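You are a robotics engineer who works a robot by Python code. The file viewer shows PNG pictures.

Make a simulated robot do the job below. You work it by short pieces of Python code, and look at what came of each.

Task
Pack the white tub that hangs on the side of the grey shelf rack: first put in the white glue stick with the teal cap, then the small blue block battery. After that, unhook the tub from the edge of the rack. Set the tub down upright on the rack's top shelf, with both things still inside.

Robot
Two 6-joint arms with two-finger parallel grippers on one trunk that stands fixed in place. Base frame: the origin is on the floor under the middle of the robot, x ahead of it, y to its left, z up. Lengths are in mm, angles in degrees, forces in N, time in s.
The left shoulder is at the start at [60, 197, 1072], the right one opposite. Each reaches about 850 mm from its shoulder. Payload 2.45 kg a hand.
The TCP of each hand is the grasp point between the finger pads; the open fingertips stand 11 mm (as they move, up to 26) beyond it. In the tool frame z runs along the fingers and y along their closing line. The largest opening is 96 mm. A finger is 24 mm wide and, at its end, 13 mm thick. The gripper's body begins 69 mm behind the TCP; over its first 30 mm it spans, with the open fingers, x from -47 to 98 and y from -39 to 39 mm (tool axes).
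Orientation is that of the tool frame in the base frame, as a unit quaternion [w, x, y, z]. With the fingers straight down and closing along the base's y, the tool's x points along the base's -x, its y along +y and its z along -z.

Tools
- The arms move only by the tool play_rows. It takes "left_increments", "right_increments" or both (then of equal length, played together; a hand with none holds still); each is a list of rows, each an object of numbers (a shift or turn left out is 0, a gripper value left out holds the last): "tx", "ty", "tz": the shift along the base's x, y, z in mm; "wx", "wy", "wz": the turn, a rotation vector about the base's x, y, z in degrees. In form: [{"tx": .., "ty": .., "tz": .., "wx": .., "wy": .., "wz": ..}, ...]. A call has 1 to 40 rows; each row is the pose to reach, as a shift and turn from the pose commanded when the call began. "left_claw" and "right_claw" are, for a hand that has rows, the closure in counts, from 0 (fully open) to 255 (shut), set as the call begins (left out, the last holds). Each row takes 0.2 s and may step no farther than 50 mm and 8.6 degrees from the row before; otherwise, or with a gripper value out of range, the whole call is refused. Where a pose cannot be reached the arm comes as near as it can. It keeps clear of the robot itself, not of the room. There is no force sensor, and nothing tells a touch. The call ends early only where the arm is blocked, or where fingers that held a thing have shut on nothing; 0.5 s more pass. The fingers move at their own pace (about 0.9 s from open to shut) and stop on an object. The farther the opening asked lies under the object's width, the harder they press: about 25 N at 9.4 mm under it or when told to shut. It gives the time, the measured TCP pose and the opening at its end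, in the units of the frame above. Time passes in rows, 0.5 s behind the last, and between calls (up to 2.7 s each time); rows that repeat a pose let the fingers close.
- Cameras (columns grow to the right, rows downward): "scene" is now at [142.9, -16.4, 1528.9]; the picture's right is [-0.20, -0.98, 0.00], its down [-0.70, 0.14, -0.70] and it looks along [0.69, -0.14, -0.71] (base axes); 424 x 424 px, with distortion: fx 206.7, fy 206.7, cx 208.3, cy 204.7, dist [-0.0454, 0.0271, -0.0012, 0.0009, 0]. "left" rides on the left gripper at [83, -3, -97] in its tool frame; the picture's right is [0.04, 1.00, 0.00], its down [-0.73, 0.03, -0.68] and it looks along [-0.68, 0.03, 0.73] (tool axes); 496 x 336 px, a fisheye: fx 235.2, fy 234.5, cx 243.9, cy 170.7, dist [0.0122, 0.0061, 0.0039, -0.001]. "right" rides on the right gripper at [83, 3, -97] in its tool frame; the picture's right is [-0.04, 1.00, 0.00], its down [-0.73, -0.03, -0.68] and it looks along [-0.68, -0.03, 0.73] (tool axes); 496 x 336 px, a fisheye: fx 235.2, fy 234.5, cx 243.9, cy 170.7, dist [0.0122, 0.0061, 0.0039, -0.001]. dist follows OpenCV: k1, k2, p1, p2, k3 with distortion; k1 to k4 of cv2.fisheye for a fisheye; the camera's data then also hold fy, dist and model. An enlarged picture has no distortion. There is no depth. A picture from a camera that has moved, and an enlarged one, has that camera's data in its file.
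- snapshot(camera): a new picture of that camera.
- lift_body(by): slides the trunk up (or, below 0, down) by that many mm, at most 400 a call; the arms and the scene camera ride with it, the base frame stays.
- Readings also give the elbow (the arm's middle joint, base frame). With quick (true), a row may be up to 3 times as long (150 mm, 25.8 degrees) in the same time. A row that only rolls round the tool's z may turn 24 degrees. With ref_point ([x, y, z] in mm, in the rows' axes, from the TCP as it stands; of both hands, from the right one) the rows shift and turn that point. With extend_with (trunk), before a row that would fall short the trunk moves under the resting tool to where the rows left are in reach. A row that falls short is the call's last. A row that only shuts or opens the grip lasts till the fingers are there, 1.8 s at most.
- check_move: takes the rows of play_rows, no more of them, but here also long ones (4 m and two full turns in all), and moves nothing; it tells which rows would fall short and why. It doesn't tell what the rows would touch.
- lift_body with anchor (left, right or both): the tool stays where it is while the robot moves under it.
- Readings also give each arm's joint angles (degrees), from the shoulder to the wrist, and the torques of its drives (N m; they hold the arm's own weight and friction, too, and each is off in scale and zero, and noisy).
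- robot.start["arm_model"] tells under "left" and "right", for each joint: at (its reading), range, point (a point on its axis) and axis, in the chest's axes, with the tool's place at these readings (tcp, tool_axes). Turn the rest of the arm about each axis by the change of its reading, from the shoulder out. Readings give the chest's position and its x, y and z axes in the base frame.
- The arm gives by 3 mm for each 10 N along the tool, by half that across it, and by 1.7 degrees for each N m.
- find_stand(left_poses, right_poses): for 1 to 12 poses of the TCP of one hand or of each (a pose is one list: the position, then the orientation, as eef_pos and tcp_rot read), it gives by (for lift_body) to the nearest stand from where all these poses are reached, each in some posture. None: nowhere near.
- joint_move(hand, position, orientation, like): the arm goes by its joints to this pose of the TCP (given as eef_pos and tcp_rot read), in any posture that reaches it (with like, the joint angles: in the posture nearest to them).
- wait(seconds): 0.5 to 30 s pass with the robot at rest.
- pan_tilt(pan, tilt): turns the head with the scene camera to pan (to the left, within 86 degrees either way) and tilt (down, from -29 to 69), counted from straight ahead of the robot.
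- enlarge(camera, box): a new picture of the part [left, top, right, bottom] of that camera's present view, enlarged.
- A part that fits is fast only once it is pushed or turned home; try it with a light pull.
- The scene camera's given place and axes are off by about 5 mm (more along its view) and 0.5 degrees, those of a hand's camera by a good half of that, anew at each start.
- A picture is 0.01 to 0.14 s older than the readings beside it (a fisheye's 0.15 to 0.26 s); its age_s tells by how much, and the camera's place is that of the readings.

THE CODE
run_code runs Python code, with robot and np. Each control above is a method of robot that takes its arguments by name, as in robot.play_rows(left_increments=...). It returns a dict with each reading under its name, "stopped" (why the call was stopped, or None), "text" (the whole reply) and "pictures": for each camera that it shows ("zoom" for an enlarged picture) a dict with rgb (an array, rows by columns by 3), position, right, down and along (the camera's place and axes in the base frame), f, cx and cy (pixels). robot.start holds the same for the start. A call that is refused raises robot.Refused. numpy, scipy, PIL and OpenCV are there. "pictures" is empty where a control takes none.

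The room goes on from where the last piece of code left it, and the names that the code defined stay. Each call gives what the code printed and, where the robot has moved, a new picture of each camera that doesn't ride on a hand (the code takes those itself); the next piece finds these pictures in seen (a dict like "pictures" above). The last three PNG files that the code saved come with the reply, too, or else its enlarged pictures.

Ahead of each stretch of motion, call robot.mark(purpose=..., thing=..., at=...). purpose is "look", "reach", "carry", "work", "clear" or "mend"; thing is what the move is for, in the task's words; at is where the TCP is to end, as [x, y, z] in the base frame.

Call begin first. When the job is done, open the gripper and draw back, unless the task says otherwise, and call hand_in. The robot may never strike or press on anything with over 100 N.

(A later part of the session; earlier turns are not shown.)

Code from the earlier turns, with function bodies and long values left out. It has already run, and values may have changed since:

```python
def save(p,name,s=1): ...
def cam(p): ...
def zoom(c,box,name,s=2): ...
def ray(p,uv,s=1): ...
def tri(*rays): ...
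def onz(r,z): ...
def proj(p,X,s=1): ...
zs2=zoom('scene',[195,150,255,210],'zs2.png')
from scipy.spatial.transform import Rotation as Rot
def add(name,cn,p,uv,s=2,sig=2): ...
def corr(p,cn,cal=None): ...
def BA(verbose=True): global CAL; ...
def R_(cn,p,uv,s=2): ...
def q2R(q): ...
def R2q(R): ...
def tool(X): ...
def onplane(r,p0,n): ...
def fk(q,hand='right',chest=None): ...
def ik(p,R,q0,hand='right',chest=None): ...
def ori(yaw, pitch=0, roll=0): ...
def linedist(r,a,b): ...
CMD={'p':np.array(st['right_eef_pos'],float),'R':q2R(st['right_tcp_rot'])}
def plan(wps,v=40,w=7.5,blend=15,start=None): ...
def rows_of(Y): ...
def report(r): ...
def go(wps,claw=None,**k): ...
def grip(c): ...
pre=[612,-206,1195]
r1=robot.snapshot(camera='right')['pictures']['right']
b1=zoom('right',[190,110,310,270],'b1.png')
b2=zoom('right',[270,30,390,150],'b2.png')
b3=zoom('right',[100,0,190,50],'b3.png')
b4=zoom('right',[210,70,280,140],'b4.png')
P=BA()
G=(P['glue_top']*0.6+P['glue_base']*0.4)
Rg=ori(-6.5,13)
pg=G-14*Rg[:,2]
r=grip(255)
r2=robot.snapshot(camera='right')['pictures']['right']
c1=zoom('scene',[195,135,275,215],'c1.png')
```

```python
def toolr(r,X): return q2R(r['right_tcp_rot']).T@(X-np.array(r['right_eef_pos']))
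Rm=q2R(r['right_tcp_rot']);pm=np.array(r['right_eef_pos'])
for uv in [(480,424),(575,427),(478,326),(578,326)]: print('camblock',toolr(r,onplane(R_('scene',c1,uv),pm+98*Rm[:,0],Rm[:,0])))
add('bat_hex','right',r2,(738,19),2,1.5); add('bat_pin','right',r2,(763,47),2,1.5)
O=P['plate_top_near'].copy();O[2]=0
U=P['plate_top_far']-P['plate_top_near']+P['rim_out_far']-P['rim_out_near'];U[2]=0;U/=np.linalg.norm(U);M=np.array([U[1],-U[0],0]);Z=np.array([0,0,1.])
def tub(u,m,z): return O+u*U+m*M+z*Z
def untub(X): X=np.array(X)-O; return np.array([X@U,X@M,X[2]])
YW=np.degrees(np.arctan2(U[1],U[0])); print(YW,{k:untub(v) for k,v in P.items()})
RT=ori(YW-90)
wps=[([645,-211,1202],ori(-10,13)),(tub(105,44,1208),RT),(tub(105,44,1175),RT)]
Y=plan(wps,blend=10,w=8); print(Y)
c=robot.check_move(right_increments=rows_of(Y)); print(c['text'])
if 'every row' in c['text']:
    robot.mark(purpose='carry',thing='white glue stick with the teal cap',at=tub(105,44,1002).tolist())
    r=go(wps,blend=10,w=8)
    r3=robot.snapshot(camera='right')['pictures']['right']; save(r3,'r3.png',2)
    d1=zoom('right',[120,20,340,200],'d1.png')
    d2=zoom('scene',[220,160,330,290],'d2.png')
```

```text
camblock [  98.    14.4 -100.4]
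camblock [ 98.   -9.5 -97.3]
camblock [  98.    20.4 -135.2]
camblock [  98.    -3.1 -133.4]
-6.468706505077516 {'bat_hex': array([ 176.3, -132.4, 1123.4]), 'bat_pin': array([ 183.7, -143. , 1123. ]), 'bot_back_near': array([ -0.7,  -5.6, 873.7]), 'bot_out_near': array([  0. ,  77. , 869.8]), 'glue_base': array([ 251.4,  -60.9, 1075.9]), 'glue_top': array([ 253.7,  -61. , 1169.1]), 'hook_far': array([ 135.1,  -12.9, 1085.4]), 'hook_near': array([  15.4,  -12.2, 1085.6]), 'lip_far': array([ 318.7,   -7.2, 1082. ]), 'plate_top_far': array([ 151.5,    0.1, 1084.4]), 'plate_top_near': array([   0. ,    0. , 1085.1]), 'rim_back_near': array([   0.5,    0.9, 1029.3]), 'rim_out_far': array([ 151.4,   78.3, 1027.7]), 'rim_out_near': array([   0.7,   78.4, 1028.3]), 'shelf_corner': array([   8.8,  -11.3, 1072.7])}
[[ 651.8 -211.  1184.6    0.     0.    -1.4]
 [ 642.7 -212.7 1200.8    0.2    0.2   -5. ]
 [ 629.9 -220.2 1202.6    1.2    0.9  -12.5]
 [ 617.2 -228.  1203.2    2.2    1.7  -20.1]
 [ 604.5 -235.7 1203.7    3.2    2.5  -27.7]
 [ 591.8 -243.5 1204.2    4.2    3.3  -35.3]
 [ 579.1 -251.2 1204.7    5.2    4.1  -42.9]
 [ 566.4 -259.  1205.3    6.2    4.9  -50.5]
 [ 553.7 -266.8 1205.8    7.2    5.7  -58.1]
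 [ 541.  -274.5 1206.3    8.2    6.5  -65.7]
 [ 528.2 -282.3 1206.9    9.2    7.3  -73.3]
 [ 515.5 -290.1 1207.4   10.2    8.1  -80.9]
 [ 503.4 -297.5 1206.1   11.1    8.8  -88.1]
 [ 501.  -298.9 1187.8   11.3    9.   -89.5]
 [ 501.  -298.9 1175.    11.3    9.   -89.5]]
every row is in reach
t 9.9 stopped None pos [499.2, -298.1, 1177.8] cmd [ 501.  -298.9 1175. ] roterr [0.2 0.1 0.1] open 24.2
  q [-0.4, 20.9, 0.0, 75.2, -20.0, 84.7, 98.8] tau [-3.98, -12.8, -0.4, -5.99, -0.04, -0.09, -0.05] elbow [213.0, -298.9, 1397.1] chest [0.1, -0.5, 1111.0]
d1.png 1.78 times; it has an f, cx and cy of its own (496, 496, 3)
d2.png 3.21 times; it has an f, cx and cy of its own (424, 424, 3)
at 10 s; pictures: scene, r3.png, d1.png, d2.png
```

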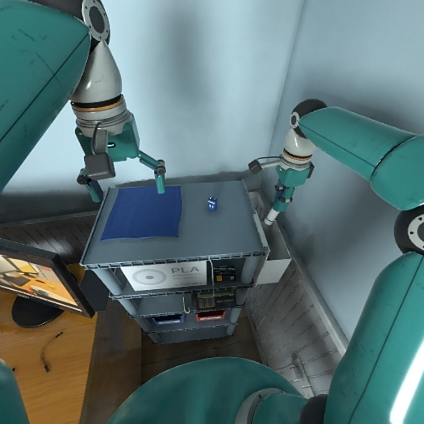

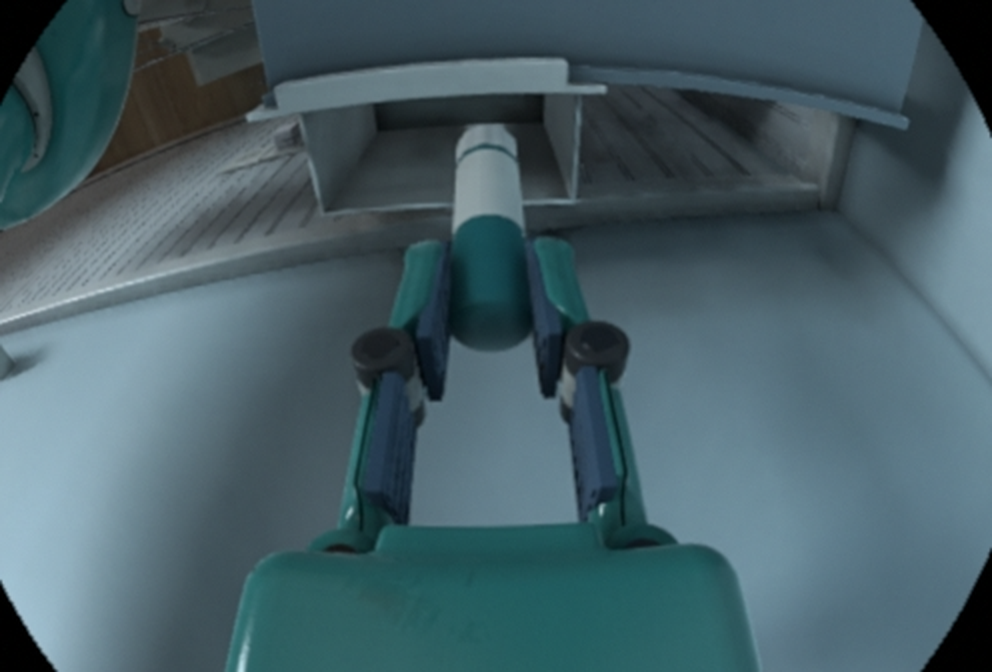

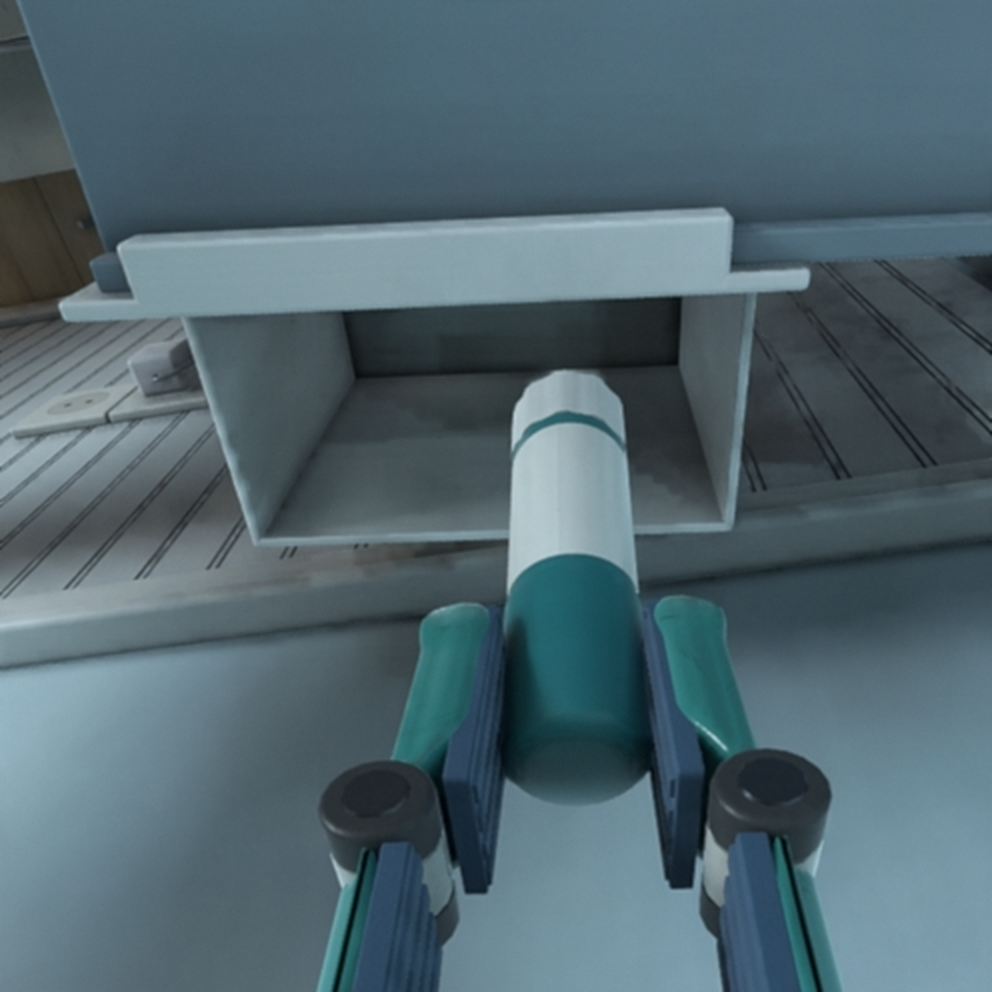

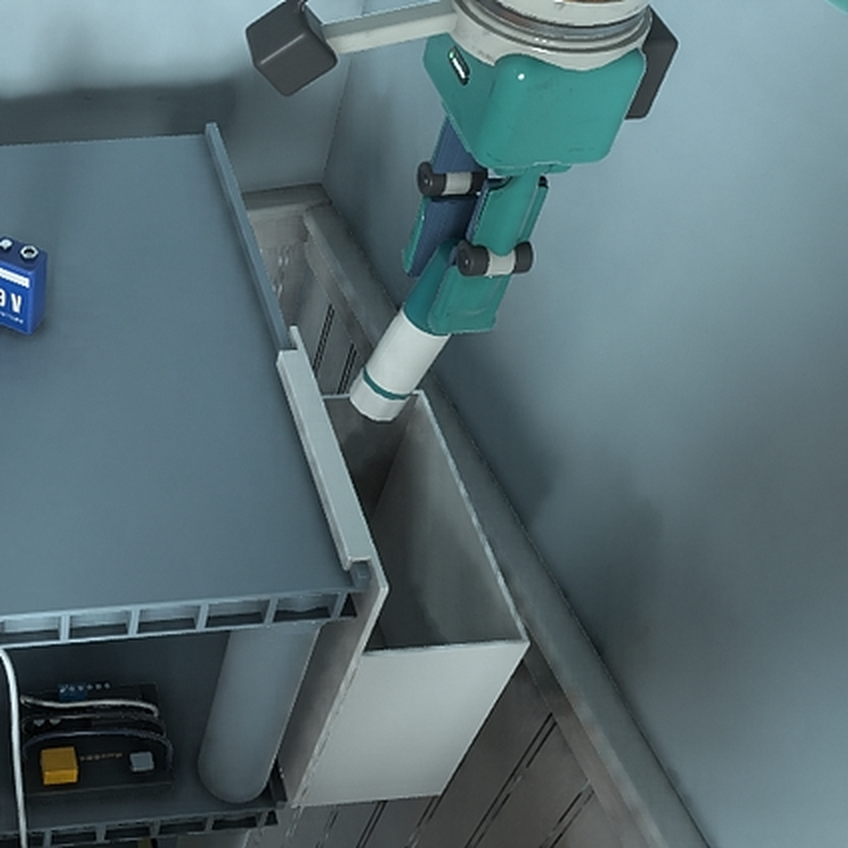

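```python
for n,uv in [('rim_out_near',(254,546)),('rim_out_far',(733,530)),('plate_top_near',(63,321)),('plate_top_far',(808,290)),('hook_near',(120,251)),('hook_far',(733,223))]: add(n,'right',d1,uv,2,3)
add('lip_far','right',r3,(908,124),2,1.5)
P=BA()
O=P['plate_top_near'].copy();O[2]=0
U=P['plate_top_far']-P['plate_top_near']+P['rim_out_far']-P['rim_out_near'];U[2]=0;U/=np.linalg.norm(U);M=np.array([U[1],-U[0],0])
YW=np.degrees(np.arctan2(U[1],U[0])); print(YW,{k:untub(v) for k,v in P.items()})
Rm=q2R(r['right_tcp_rot']);pm=np.array(r['right_eef_pos'])
print('tcp',untub(pm),'cmd',untub(CMD['p']))
for uv in [(288,97),(336,60),(302,0),(256,32)]: print('camblock',toolr(r,onplane(R_('scene',d2,uv),pm-9*Rm[:,1],Rm[:,1])))
for uv in [(457,258),(533,258)]: print('knuckle',toolr(r,onplane(R_('scene',d2,uv),pm-24*Rm[:,1],Rm[:,1])))
for uv in [(428,332),(494,330)]: print('tip',toolr(r,onplane(R_('scene',d2,uv),pm-24*Rm[:,1],Rm[:,1])))
for uv in [(478,166),(606,158)]: print('body',toolr(r,onplane(R_('scene',d2,uv),pm-37*Rm[:,1],Rm[:,1])))
for uv in [(648,118),(678,42)]: print('back',toolr(r,onplane(R_('scene',d2,uv),pm-15*Rm[:,1],Rm[:,1])))
for uv in [(356,379),(678,365)]: print('floor',untub(onplane(R_('right',d1,uv),tub(0,74,0),M)))
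```

```text
scene [1.7, 2.07, 0.23, -0.15, 0.47, 0.18]
left [-1.02, 1.5, 5.26, -0.0, 0.11, -0.3]
right [-0.2, 0.0, -1.43, 0.35, -0.09, 0.06]
bat_hex [ 591.1 -133.3 1123.5] [0.8 0.7 2.3] [1.7, 0.6, 1.4]
bat_pin [ 599.6 -123.7 1122.9] [0.9 0.7 2.3] [2.0, 0.6, 1.6]
bot_back_near [ 401.8 -238.8  873.8] [0.8 0.9 3.7] [0.3, 0.2, 0.4]
bot_out_near [ 393.1 -320.9  870. ] [0.8 1.  3.9] [0.5, 0.3, 0.5]
glue_base [ 659.2 -212.5 1074.9] [2.2 0.9 3.3] [0.2, 0.3, 0.5, 0.6]
glue_top [ 661.5 -212.7 1168.1] [1.7 0.8 2.4] [0.6, 0.0, 0.5, 0.4]
hook_far [ 538.  -247.2 1084.5] [0.5 0.4 2.5] [0.7, 0.8, 1.1, 0.9, 1.4]
hook_near [ 419.  -234.2 1084.8] [0.4 0.4 2.3] [0.4, 0.5, 0.8, 0.8]
lip_far [ 720.1 -273.5 1080.6] [2.  0.7 3. ] [0.4, 0.1, 0.5, 0.7]
plate_top_far [ 552.9 -261.8 1083.5] [0.5 0.4 2.5] [0.1, 0.3, 0.7, 0.2, 0.1]
plate_top_near [ 402.  -244.3 1085.1] [0.4 0.4 2.3] [0.3, 0.7, 0.6, 0.7]
rim_back_near [ 402.4 -245.4 1029.2] [0.6 0.6 2.9] [0.7, 0.5]
rim_out_far [ 543.7 -339.4 1026.9] [0.5 0.6 2.7] [0.2, 0.1, 0.3, 0.2, 0.3]
rim_out_near [ 393.6 -322.1 1028.4] [0.5 0.6 2.6] [0.3, 0.7, 0.2, 1.1]
shelf_corner [ 412.1 -234.2 1072.4] [0.5 0.5 2.5] [1.9, 0.5, 1.0]
-6.609665987418777 {'bat_hex': array([ 175.1, -132. , 1123.5]), 'bat_pin': array([ 182.4, -142.6, 1122.9]), 'bot_back_near': array([ -0.8,  -5.4, 873.8]), 'bot_out_near': array([  0. ,  77.1, 870. ]), 'glue_base': array([ 251.8,  -61.1, 1074.9]), 'glue_top': array([ 254.2,  -61.3, 1168.1]), 'hook_far': array([ 135.4,  -12.7, 1084.5]), 'hook_near': array([  15.8,  -11.9, 1084.8]), 'lip_far': array([ 319.4,   -7.6, 1080.6]), 'plate_top_far': array([ 151.9,    0. , 1083.5]), 'plate_top_near': array([   0. ,    0. , 1085.1]), 'rim_back_near': array([   0.5,    1.1, 1029.2]), 'rim_out_far': array([ 151.7,   78.2, 1026.9]), 'rim_out_near':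 array([   0.7,   78.2, 1028.4]), 'shelf_corner': array([   8.9,  -11.1, 1072.4])}
tcp [ 102.8   42.3 1177.8] cmd [ 104.7   42.9 1175. ]
camblock [ 93.1  -9.  -94.6]
camblock [  78.2   -9.  -110. ]
camblock [  95.2   -9.  -135.9]
camblock [ 109.4   -9.  -123.7]
knuckle [ 15.4 -24.  -21.2]
knuckle [-16.9 -24.  -18.5]
tip [ 16.5 -24.   22.1]
tip [-12.8 -24.   23.6]
body [ 27.9 -37.  -80.7]
body [-19.9 -37.  -81. ]
back [-46.1 -15.  -80.5]
back [ -44.5  -15.  -114.8]
floor [  2.6  74.  871.3]
floor [148.6  74.  868.8]
at 10 s; pictures: none, as the robot has not moved
```

```python
r=go([(tub(104,43,989),RT)],v=35)
print(untub(r['right_eef_pos']))
r4=robot.snapshot(camera='right')['pictures']['right']; save(r4,'r4.png',2)
e1=zoom('scene',[225,190,315,290],'e1.png')
e2=zoom('left',[35,25,100,125],'e2.png')
```

```text
t 12.0 stopped None pos [497.0, -301.9, 989.7] cmd [ 500.3 -299.   989. ] roterr [0.2 0.2 0.1] open 24.2
  q [8.2, 29.1, 0.0, 98.2, -25.1, 52.7, 103.5] tau [-4.8, -13.2, -0.48, -5.2, 0.05, 0.07, 0.04] elbow [254.5, -316.6, 1363.5] chest [0.3, -0.5, 1110.9]
[101.   46.3 989.7]
e1.png 4.18 times; it has an f, cx and cy of its own (424, 424, 3)
e2.png 2.67 times; it has an f, cx and cy of its own (496, 496, 3)
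at 12 s; pictures: scene, r4.png, e1.png, e2.png
```

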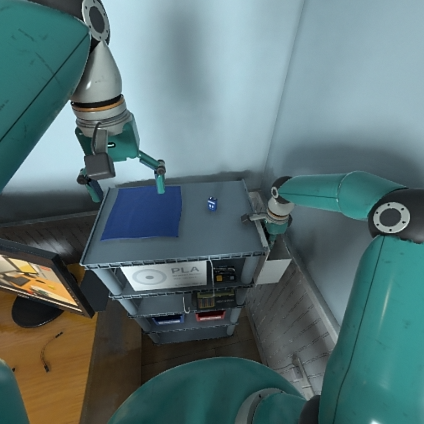

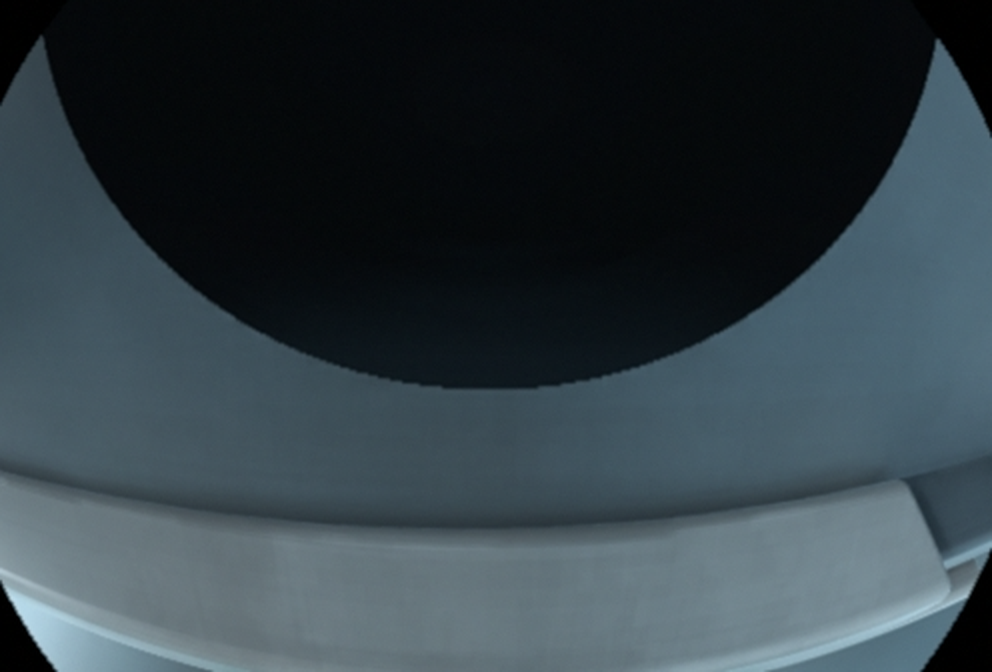

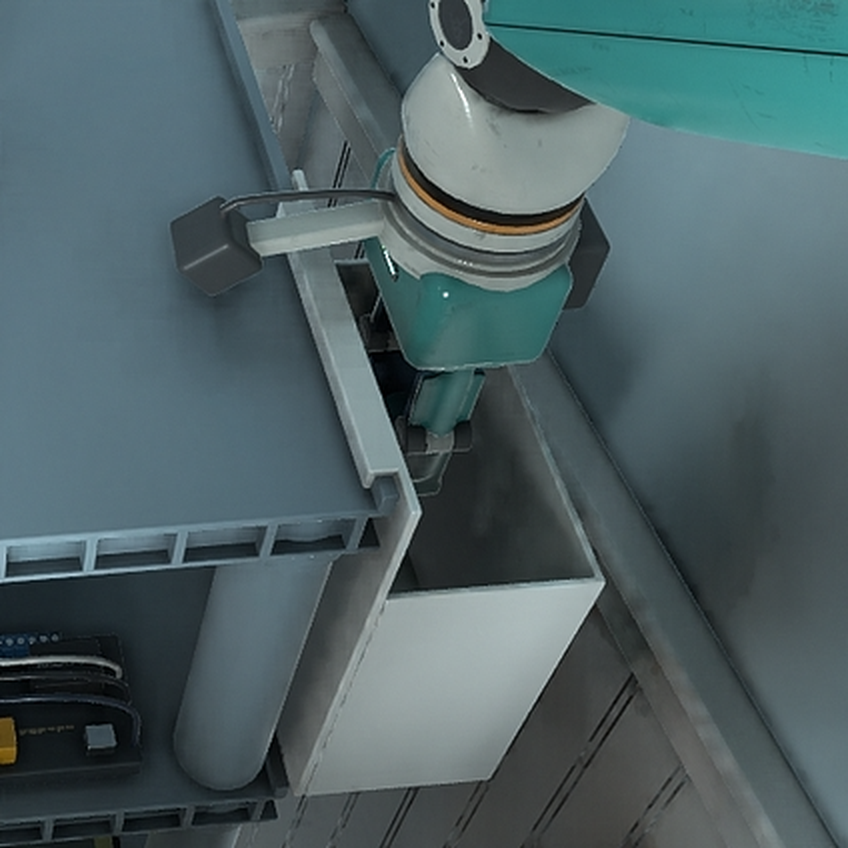

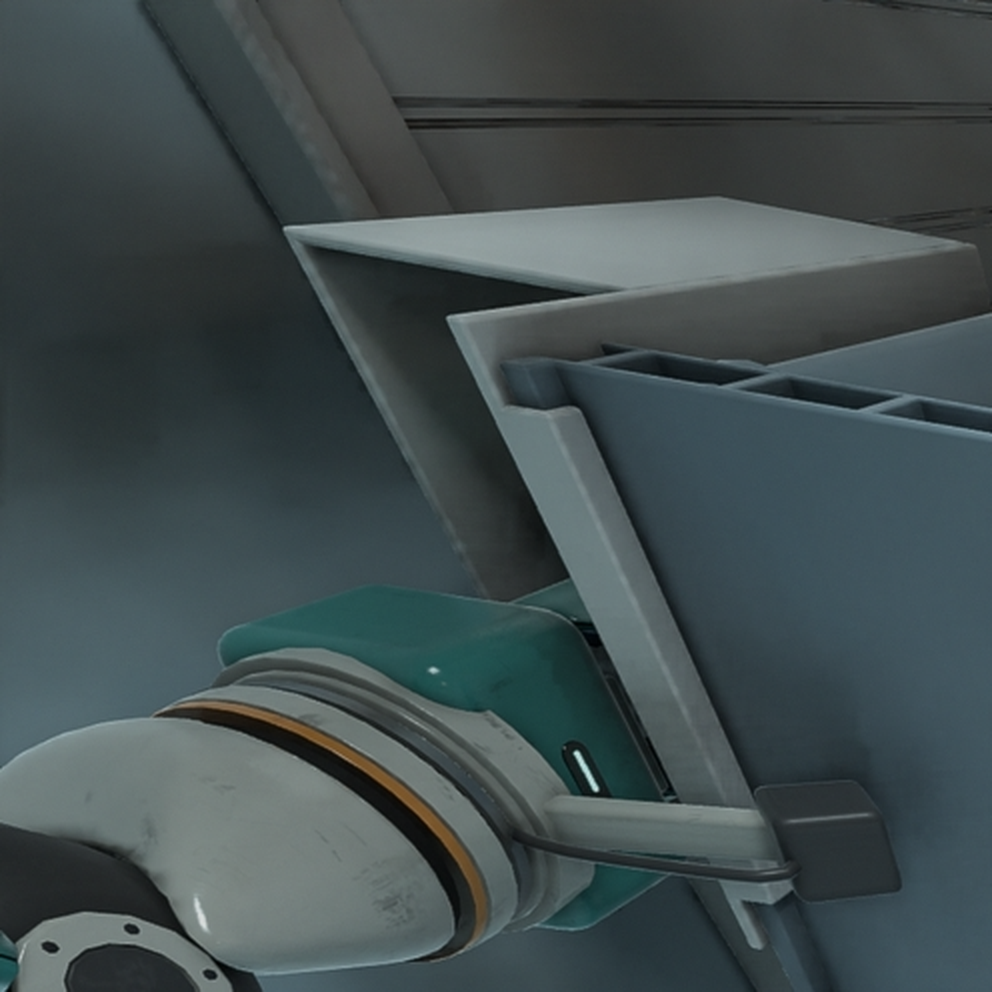

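```python
robot.mark(purpose='clear',thing='white glue stick with the teal cap',at=tub(104,43,1140).tolist())
r=grip(158)
r=go([(tub(104,43,1140),RT)],v=45)
r5=robot.snapshot(camera='right')['pictures']['right']; save(r5,'r5.png',2)
B=(P['bat_hex']+P['bat_pin'])/2; RB=ori(-131.5)
robot.mark(purpose='reach',thing='small blue block battery',at=[B[0],B[1],1130])
r=go([([B[0],B[1],1162],RB)],claw=140)
f1=zoom('right',[190,80,310,200],'f1.png')
f2=zoom('scene',[175,160,255,240],'f2.png')
```

```text
t 13.1 stopped None pos [498.1, -300.6, 989.9] cmd [ 500.3 -299.   989. ] roterr [ 0.1 -0.2  0.1] open 36.2
  q [8.1, 28.9, 0.0, 98.6, -25.3, 52.1, 103.7] tau [-4.52, -13.74, -0.25, -4.78, -0.07, -0.04, 0.1] elbow [250.8, -317.2, 1361.4] chest [0.3, -0.4, 1111.0]
t 15.0 stopped None pos [497.4, -300.9, 1140.9] cmd [ 500.3 -299.  1140. ] roterr [ 0.1 -0.4  0.1] open 36.2
  q [1.3, 20.3, 0.0, 82.5, -20.5, 77.2, 99.5] tau [-4.14, -12.49, -0.3, -5.4, -0.04, 0.02, 0.14] elbow [209.8, -306.5, 1392.1] chest [0.3, -0.5, 1110.9]
t 16.9 stopped None pos [592.1, -128.3, 1163.5] cmd [ 595.4 -128.5 1162. ] roterr [-0.2  0.4 -0.2] open 43.1
  q [-16.7, 47.7, 0.0, 42.3, -19.4, 95.9, 147.3] tau [-5.95, -16.32, -0.45, -5.49, -0.09, 0.0, 0.08] elbow [320.1, -191.7, 1327.4] chest [0.3, -0.5, 1111.0]
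f1.png 3.84 times; it has an f, cx and cy of its own (496, 496, 3)
f2.png 5.28 times; it has an f, cx and cy of its own (424, 424, 3)
at 17 s; pictures: scene, r5.png, f1.png, f2.png
```

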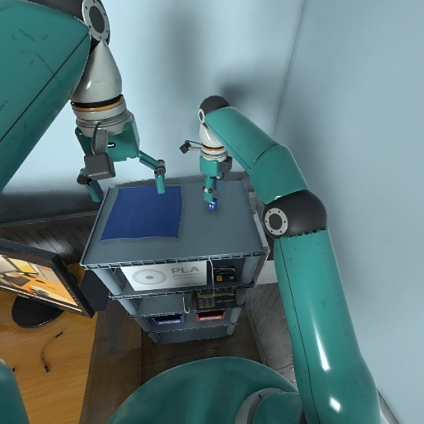

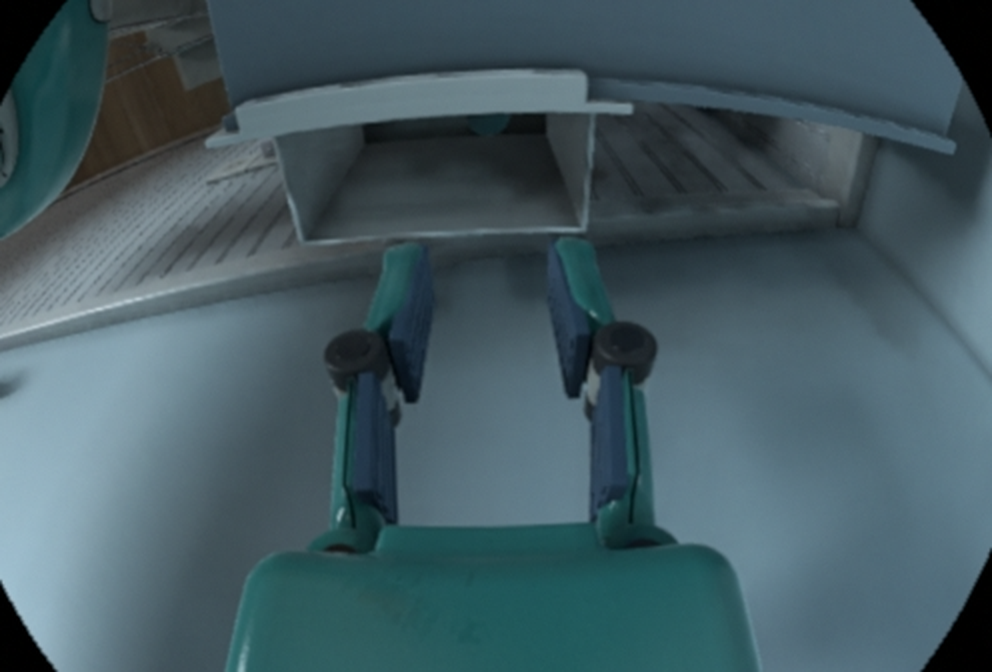

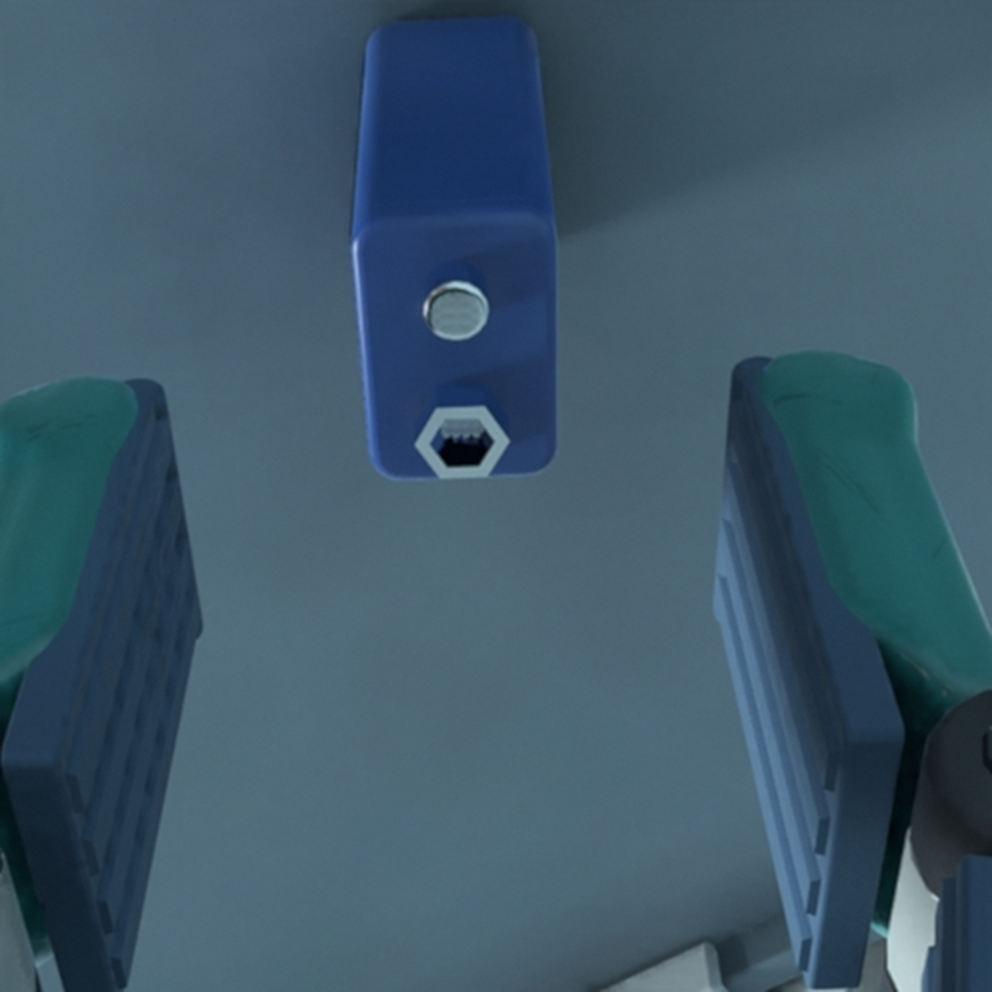

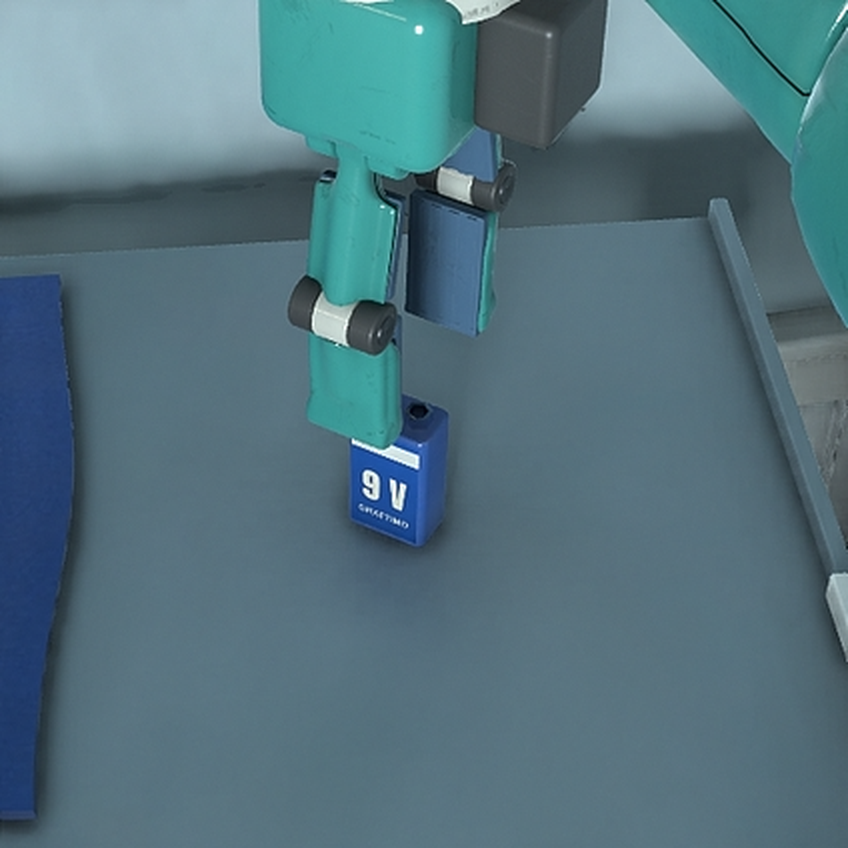

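```python
CMD['p']=CMD['p']+[-3,-0.3,1]
for z in [960,966]: print('glue top',untub(onz(R_('right',r5,(489,115)),z)), np.linalg.norm(onz(R_('right',r5,(467,117)),z)-onz(R_('right',r5,(511,115)),z)))
a,e=tri(R_('right',f1,(456,313)),R_('right',b2,(602,406)),R_('scene',zs2,(227,535)));print(a,e)
b,e=tri(R_('right',f1,(462,441)),R_('right',b2,(528,340)),R_('scene',zs2,(280,553)));print(b,e)
zt=(a[2]+b[2])/2
B=(onz(R_('right',f1,(456,313)),zt)+onz(R_('right',f1,(462,441)),zt))/2; print(B,toolr(r,B))
if np.linalg.norm(B[:2]-CMD['p'][:2])<7 and abs(zt-1122.5)<4:
    r=go([([B[0],B[1],zt+6],RB)],v=25)
    r=grip(255)
    f3=zoom('right',[190,80,310,200],'f3.png')
    f4=zoom('scene',[175,160,255,240],'f4.png')
```

```text
glue top [102.9  33.4 960. ] 26.02016887325232
glue top [102.9  31.8 966. ] 25.46249644757599
[ 599.3 -123.3 1124. ] [0.5 0.9 0.5]
[ 591.  -132.9 1124.2] [0.5 0.8 0.4]
[ 594.7 -127.9 1124.1] [ 2.3  1.8 39.4]
t 18.1 stopped None pos [595.6, -126.9, 1131.5] cmd [ 594.7 -127.9 1130.1] roterr [-0.2  0.4 -0.1] open 43.1
  q [-15.6, 46.9, 0.0, 50.1, -19.4, 89.0, 148.6] tau [-6.09, -16.46, -0.55, -5.65, -0.05, -0.13, 0.09] elbow [321.1, -197.3, 1326.3] chest [0.5, -0.4, 1111.0]
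t 18.8 stopped None pos [595.8, -126.8, 1131.6] cmd [ 594.7 -127.9 1130.1] roterr [-0.1 -0.  -0.1] open 17.7
  q [-15.7, 46.7, 0.0, 50.3, -19.5, 88.8, 148.7] tau [-5.96, -16.25, -0.11, -5.89, 0.01, 0.02, 0.02] elbow [317.4, -199.8, 1328.6] chest [0.3, -0.4, 1110.9]
f3.png 3.84 times; it has an f, cx and cy of its own (496, 496, 3)
f4.png 5.28 times; it has an f, cx and cy of its own (424, 424, 3)
at 19 s; pictures: scene, f3.png, f4.png
```

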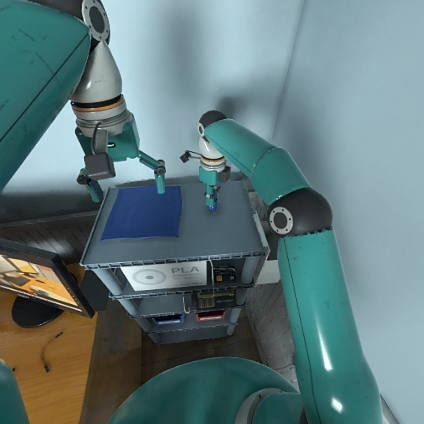

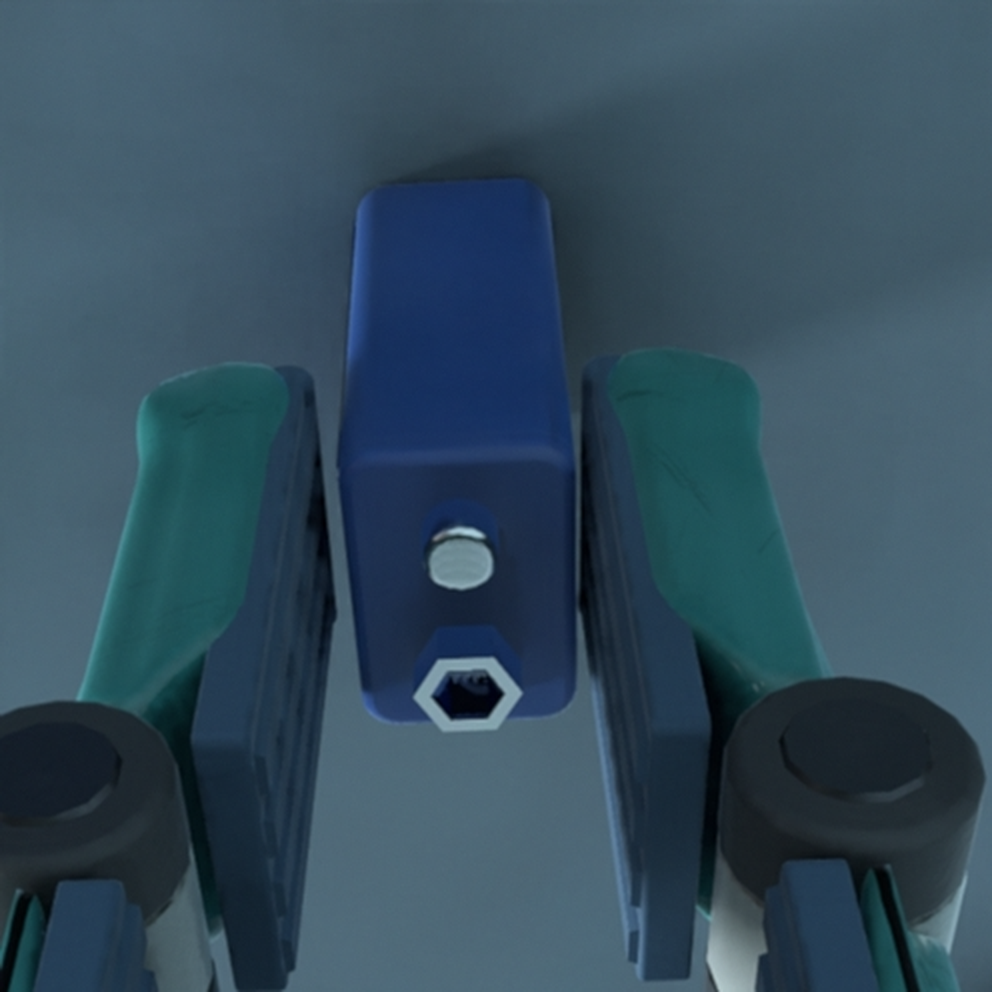

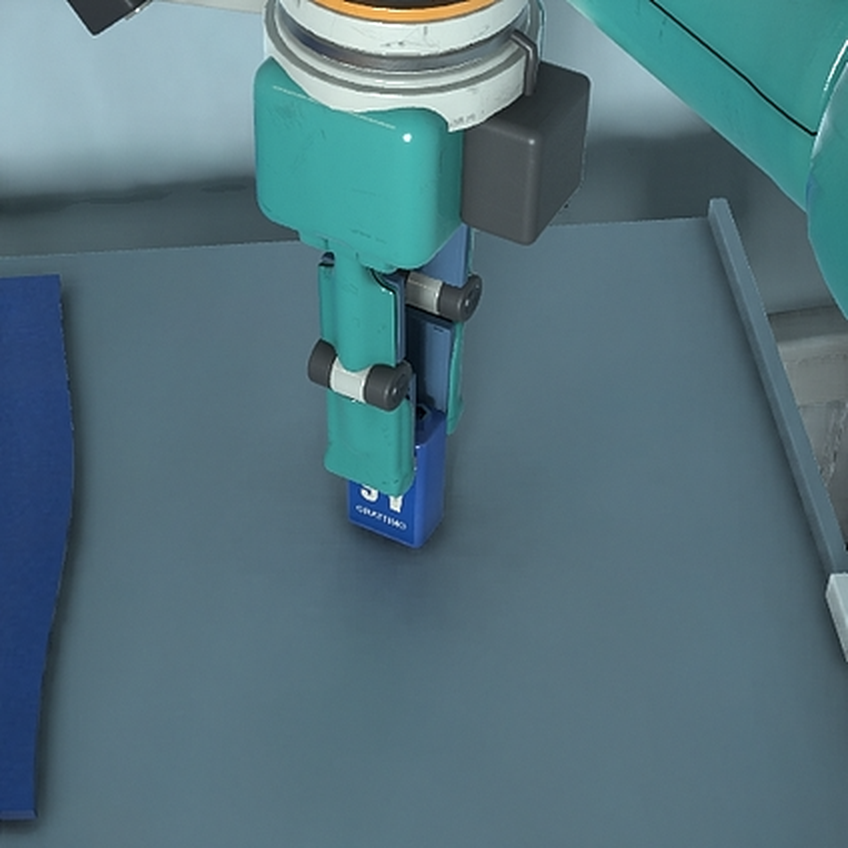

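```python
RT=ori(YW-90)
RL=Rot.from_rotvec(U*8,degrees=True).as_matrix()@RT
print('tool z along M',RL[:,2]@M*100)
assert RL[:,2]@M<0
wps=[([588,-133,1165],RB),(tub(50,38,1172),RL),(tub(50,37,980),RL)]
Y=plan(wps,blend=12); print(np.array([untub(y[:3]) for y in Y]))
c=robot.check_move(right_increments=rows_of(Y)); print(c['text'])
if 'every row' in c['text']:
    robot.mark(purpose='carry',thing='small blue block battery',at=tub(50,37,980).tolist())
    r=go(wps,blend=12); print(untub(r['right_eef_pos']))
    h1=zoom('scene',[225,190,315,290],'h1.png')
    h2=zoom('left',[35,25,100,125],'h2.png')
```

```text
tool z along M -13.917310096006544
[[ 175.7 -135.5 1142.8]
 [ 168.4 -126.8 1162.2]
 [ 146.6  -96.6 1166.5]
 [ 123.4  -64.3 1167.8]
 [ 100.3  -32.  1169.1]
 [  77.1    0.3 1170.4]
 [  55.2   30.8 1169.5]
 [  50.    37.8 1139. ]
 [  50.    37.6 1099.2]
 [  50.    37.4 1059.5]
 [  50.    37.2 1019.7]
 [  50.    37.1  993.2]
 [  50.    37.   980. ]]
every row is in reach
t 21.9 stopped None pos [448.0, -286.0, 979.2] cmd [ 447.4 -286.8  980. ] roterr [0.2 0.2 0. ] open 17.7
  q [12.0, 22.8, 0.0, 110.6, -16.6, 44.6, 96.2] tau [-4.35, -12.69, -0.26, -4.11, 0.01, -0.02, 0.09] elbow [219.2, -331.0, 1378.8] chest [0.3, -0.5, 1111.0]
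[ 50.5  36.2 979.2]
h1.png 4.18 times; it has an f, cx and cy of its own (424, 424, 3)
h2.png 2.67 times; it has an f, cx and cy of its own (496, 496, 3)
at 22 s; pictures: scene, h1.png, h2.png
```

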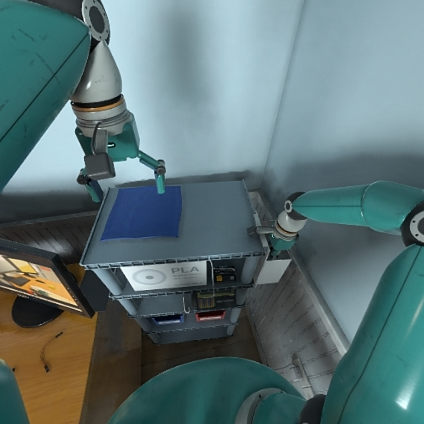

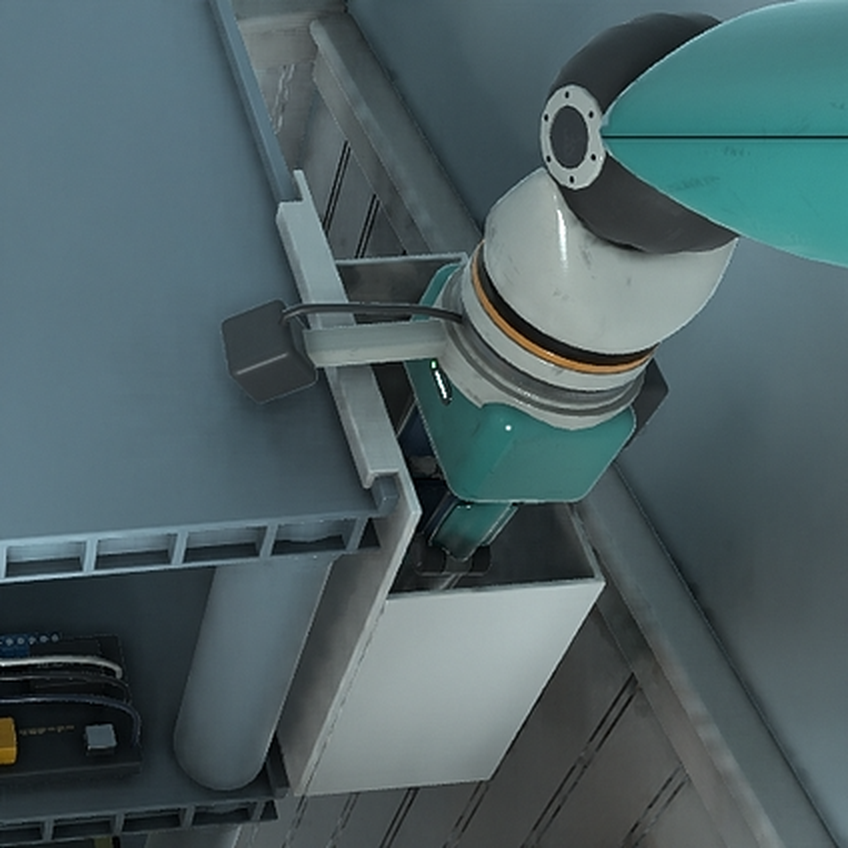

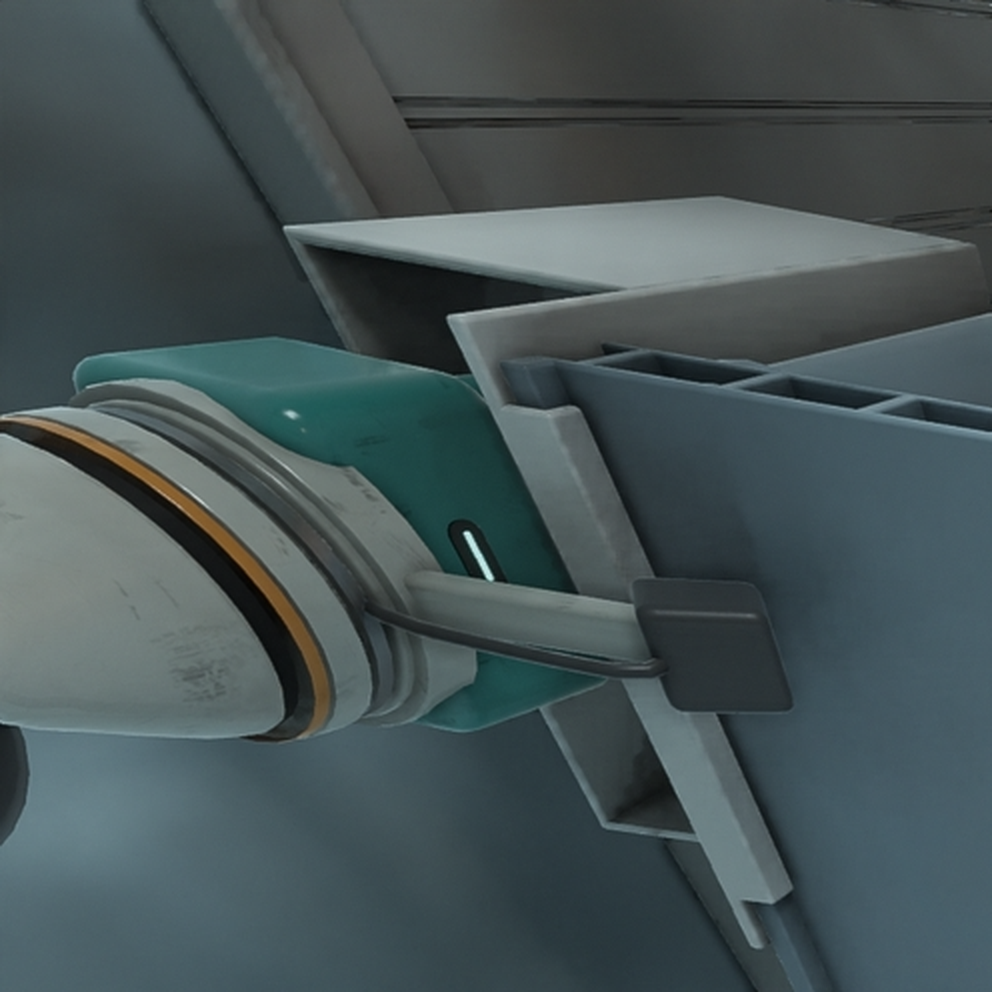

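```python
robot.mark(purpose='clear',thing='small blue block battery',at=tub(52,46,1072).tolist())
r=grip(175)
RW=ori(YW)
wps=[(tub(52,48,1072),RL),(tub(72,76.8,1072),RW)]
Y=plan(wps,blend=10,w=8); print(np.hstack([np.array([untub(y[:3]) for y in Y]),Y[:,3:]]))
c=robot.check_move(right_increments=rows_of(Y)); print(c['text'])
if 'every row' in c['text']:
    robot.mark(purpose='reach',thing='white tub',at=tub(72,76.8,1013).tolist())
    r=go(wps,blend=10,w=8); print(untub(r['right_eef_pos']))
    r6=robot.snapshot(camera='right')['pictures']['right']; save(r6,'r6.png',2)
    i1=zoom('right',[200,0,380,190],'i1.png')
    i2=zoom('scene',[225,190,315,290],'i2.png')
```

```text
t 22.6 stopped None pos [449.4, -286.0, 981.6] cmd [ 447.4 -286.8  980. ] roterr [0.2 0.2 0. ] open 30.1
  q [12.0, 22.8, 0.0, 110.5, -16.6, 44.7, 96.3] tau [-3.73, -12.5, -0.31, -4.2, 0.06, -0.03, 0.09] elbow [219.2, -331.0, 1378.8] chest [0.2, -0.4, 1111.0]
[[  50.3   38.5  992.9    0.     0.     0. ]
 [  50.8   41.6 1018.6    0.     0.     0. ]
 [  51.7   46.2 1056.9   -0.    -0.     0.1]
 [  53.1   49.5 1072.    -0.4   -0.3    4.8]
 [  54.8   52.  1072.    -1.    -0.8   12.5]
 [  56.5   54.5 1072.    -1.6   -1.2   20.2]
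 [  58.2   57.  1072.    -2.2   -1.7   28. ]
 [  59.9   59.4 1072.    -2.8   -2.2   35.7]
 [  61.7   61.9 1072.    -3.4   -2.7   43.4]
 [  63.4   64.4 1072.    -4.    -3.1   51.2]
 [  65.1   66.9 1072.    -4.6   -3.6   58.9]
 [  66.8   69.4 1072.    -5.2   -4.1   66.6]
 [  68.6   71.8 1072.    -5.8   -4.6   74.4]
 [  70.3   74.3 1072.    -6.4   -5.    82.1]
 [  71.4   76.  1072.    -6.8   -5.4   87.3]
 [  72.    76.8 1072.    -7.    -5.5   89.8]]
every row is in reach
t 26.5 stopped None pos [463.7, -328.0, 1072.3] cmd [ 464.7 -328.9 1072. ] roterr [ 0.2  0.1 -0. ] open 30.1
  q [8.5, 17.9, 0.0, 97.6, -22.1, 63.3, 7.9] tau [-3.39, -12.61, -0.53, -5.14, 0.01, -0.07, 0.07] elbow [196.7, -322.4, 1392.8] chest [0.2, -0.4, 1110.9]
[  71.    76.1 1072.3]
i1.png 1.90 times; it has an f, cx and cy of its own (496, 496, 3)
i2.png 4.18 times; it has an f, cx and cy of its own (424, 424, 3)
at 27 s; pictures: scene, r6.png, i1.png, i2.png
```

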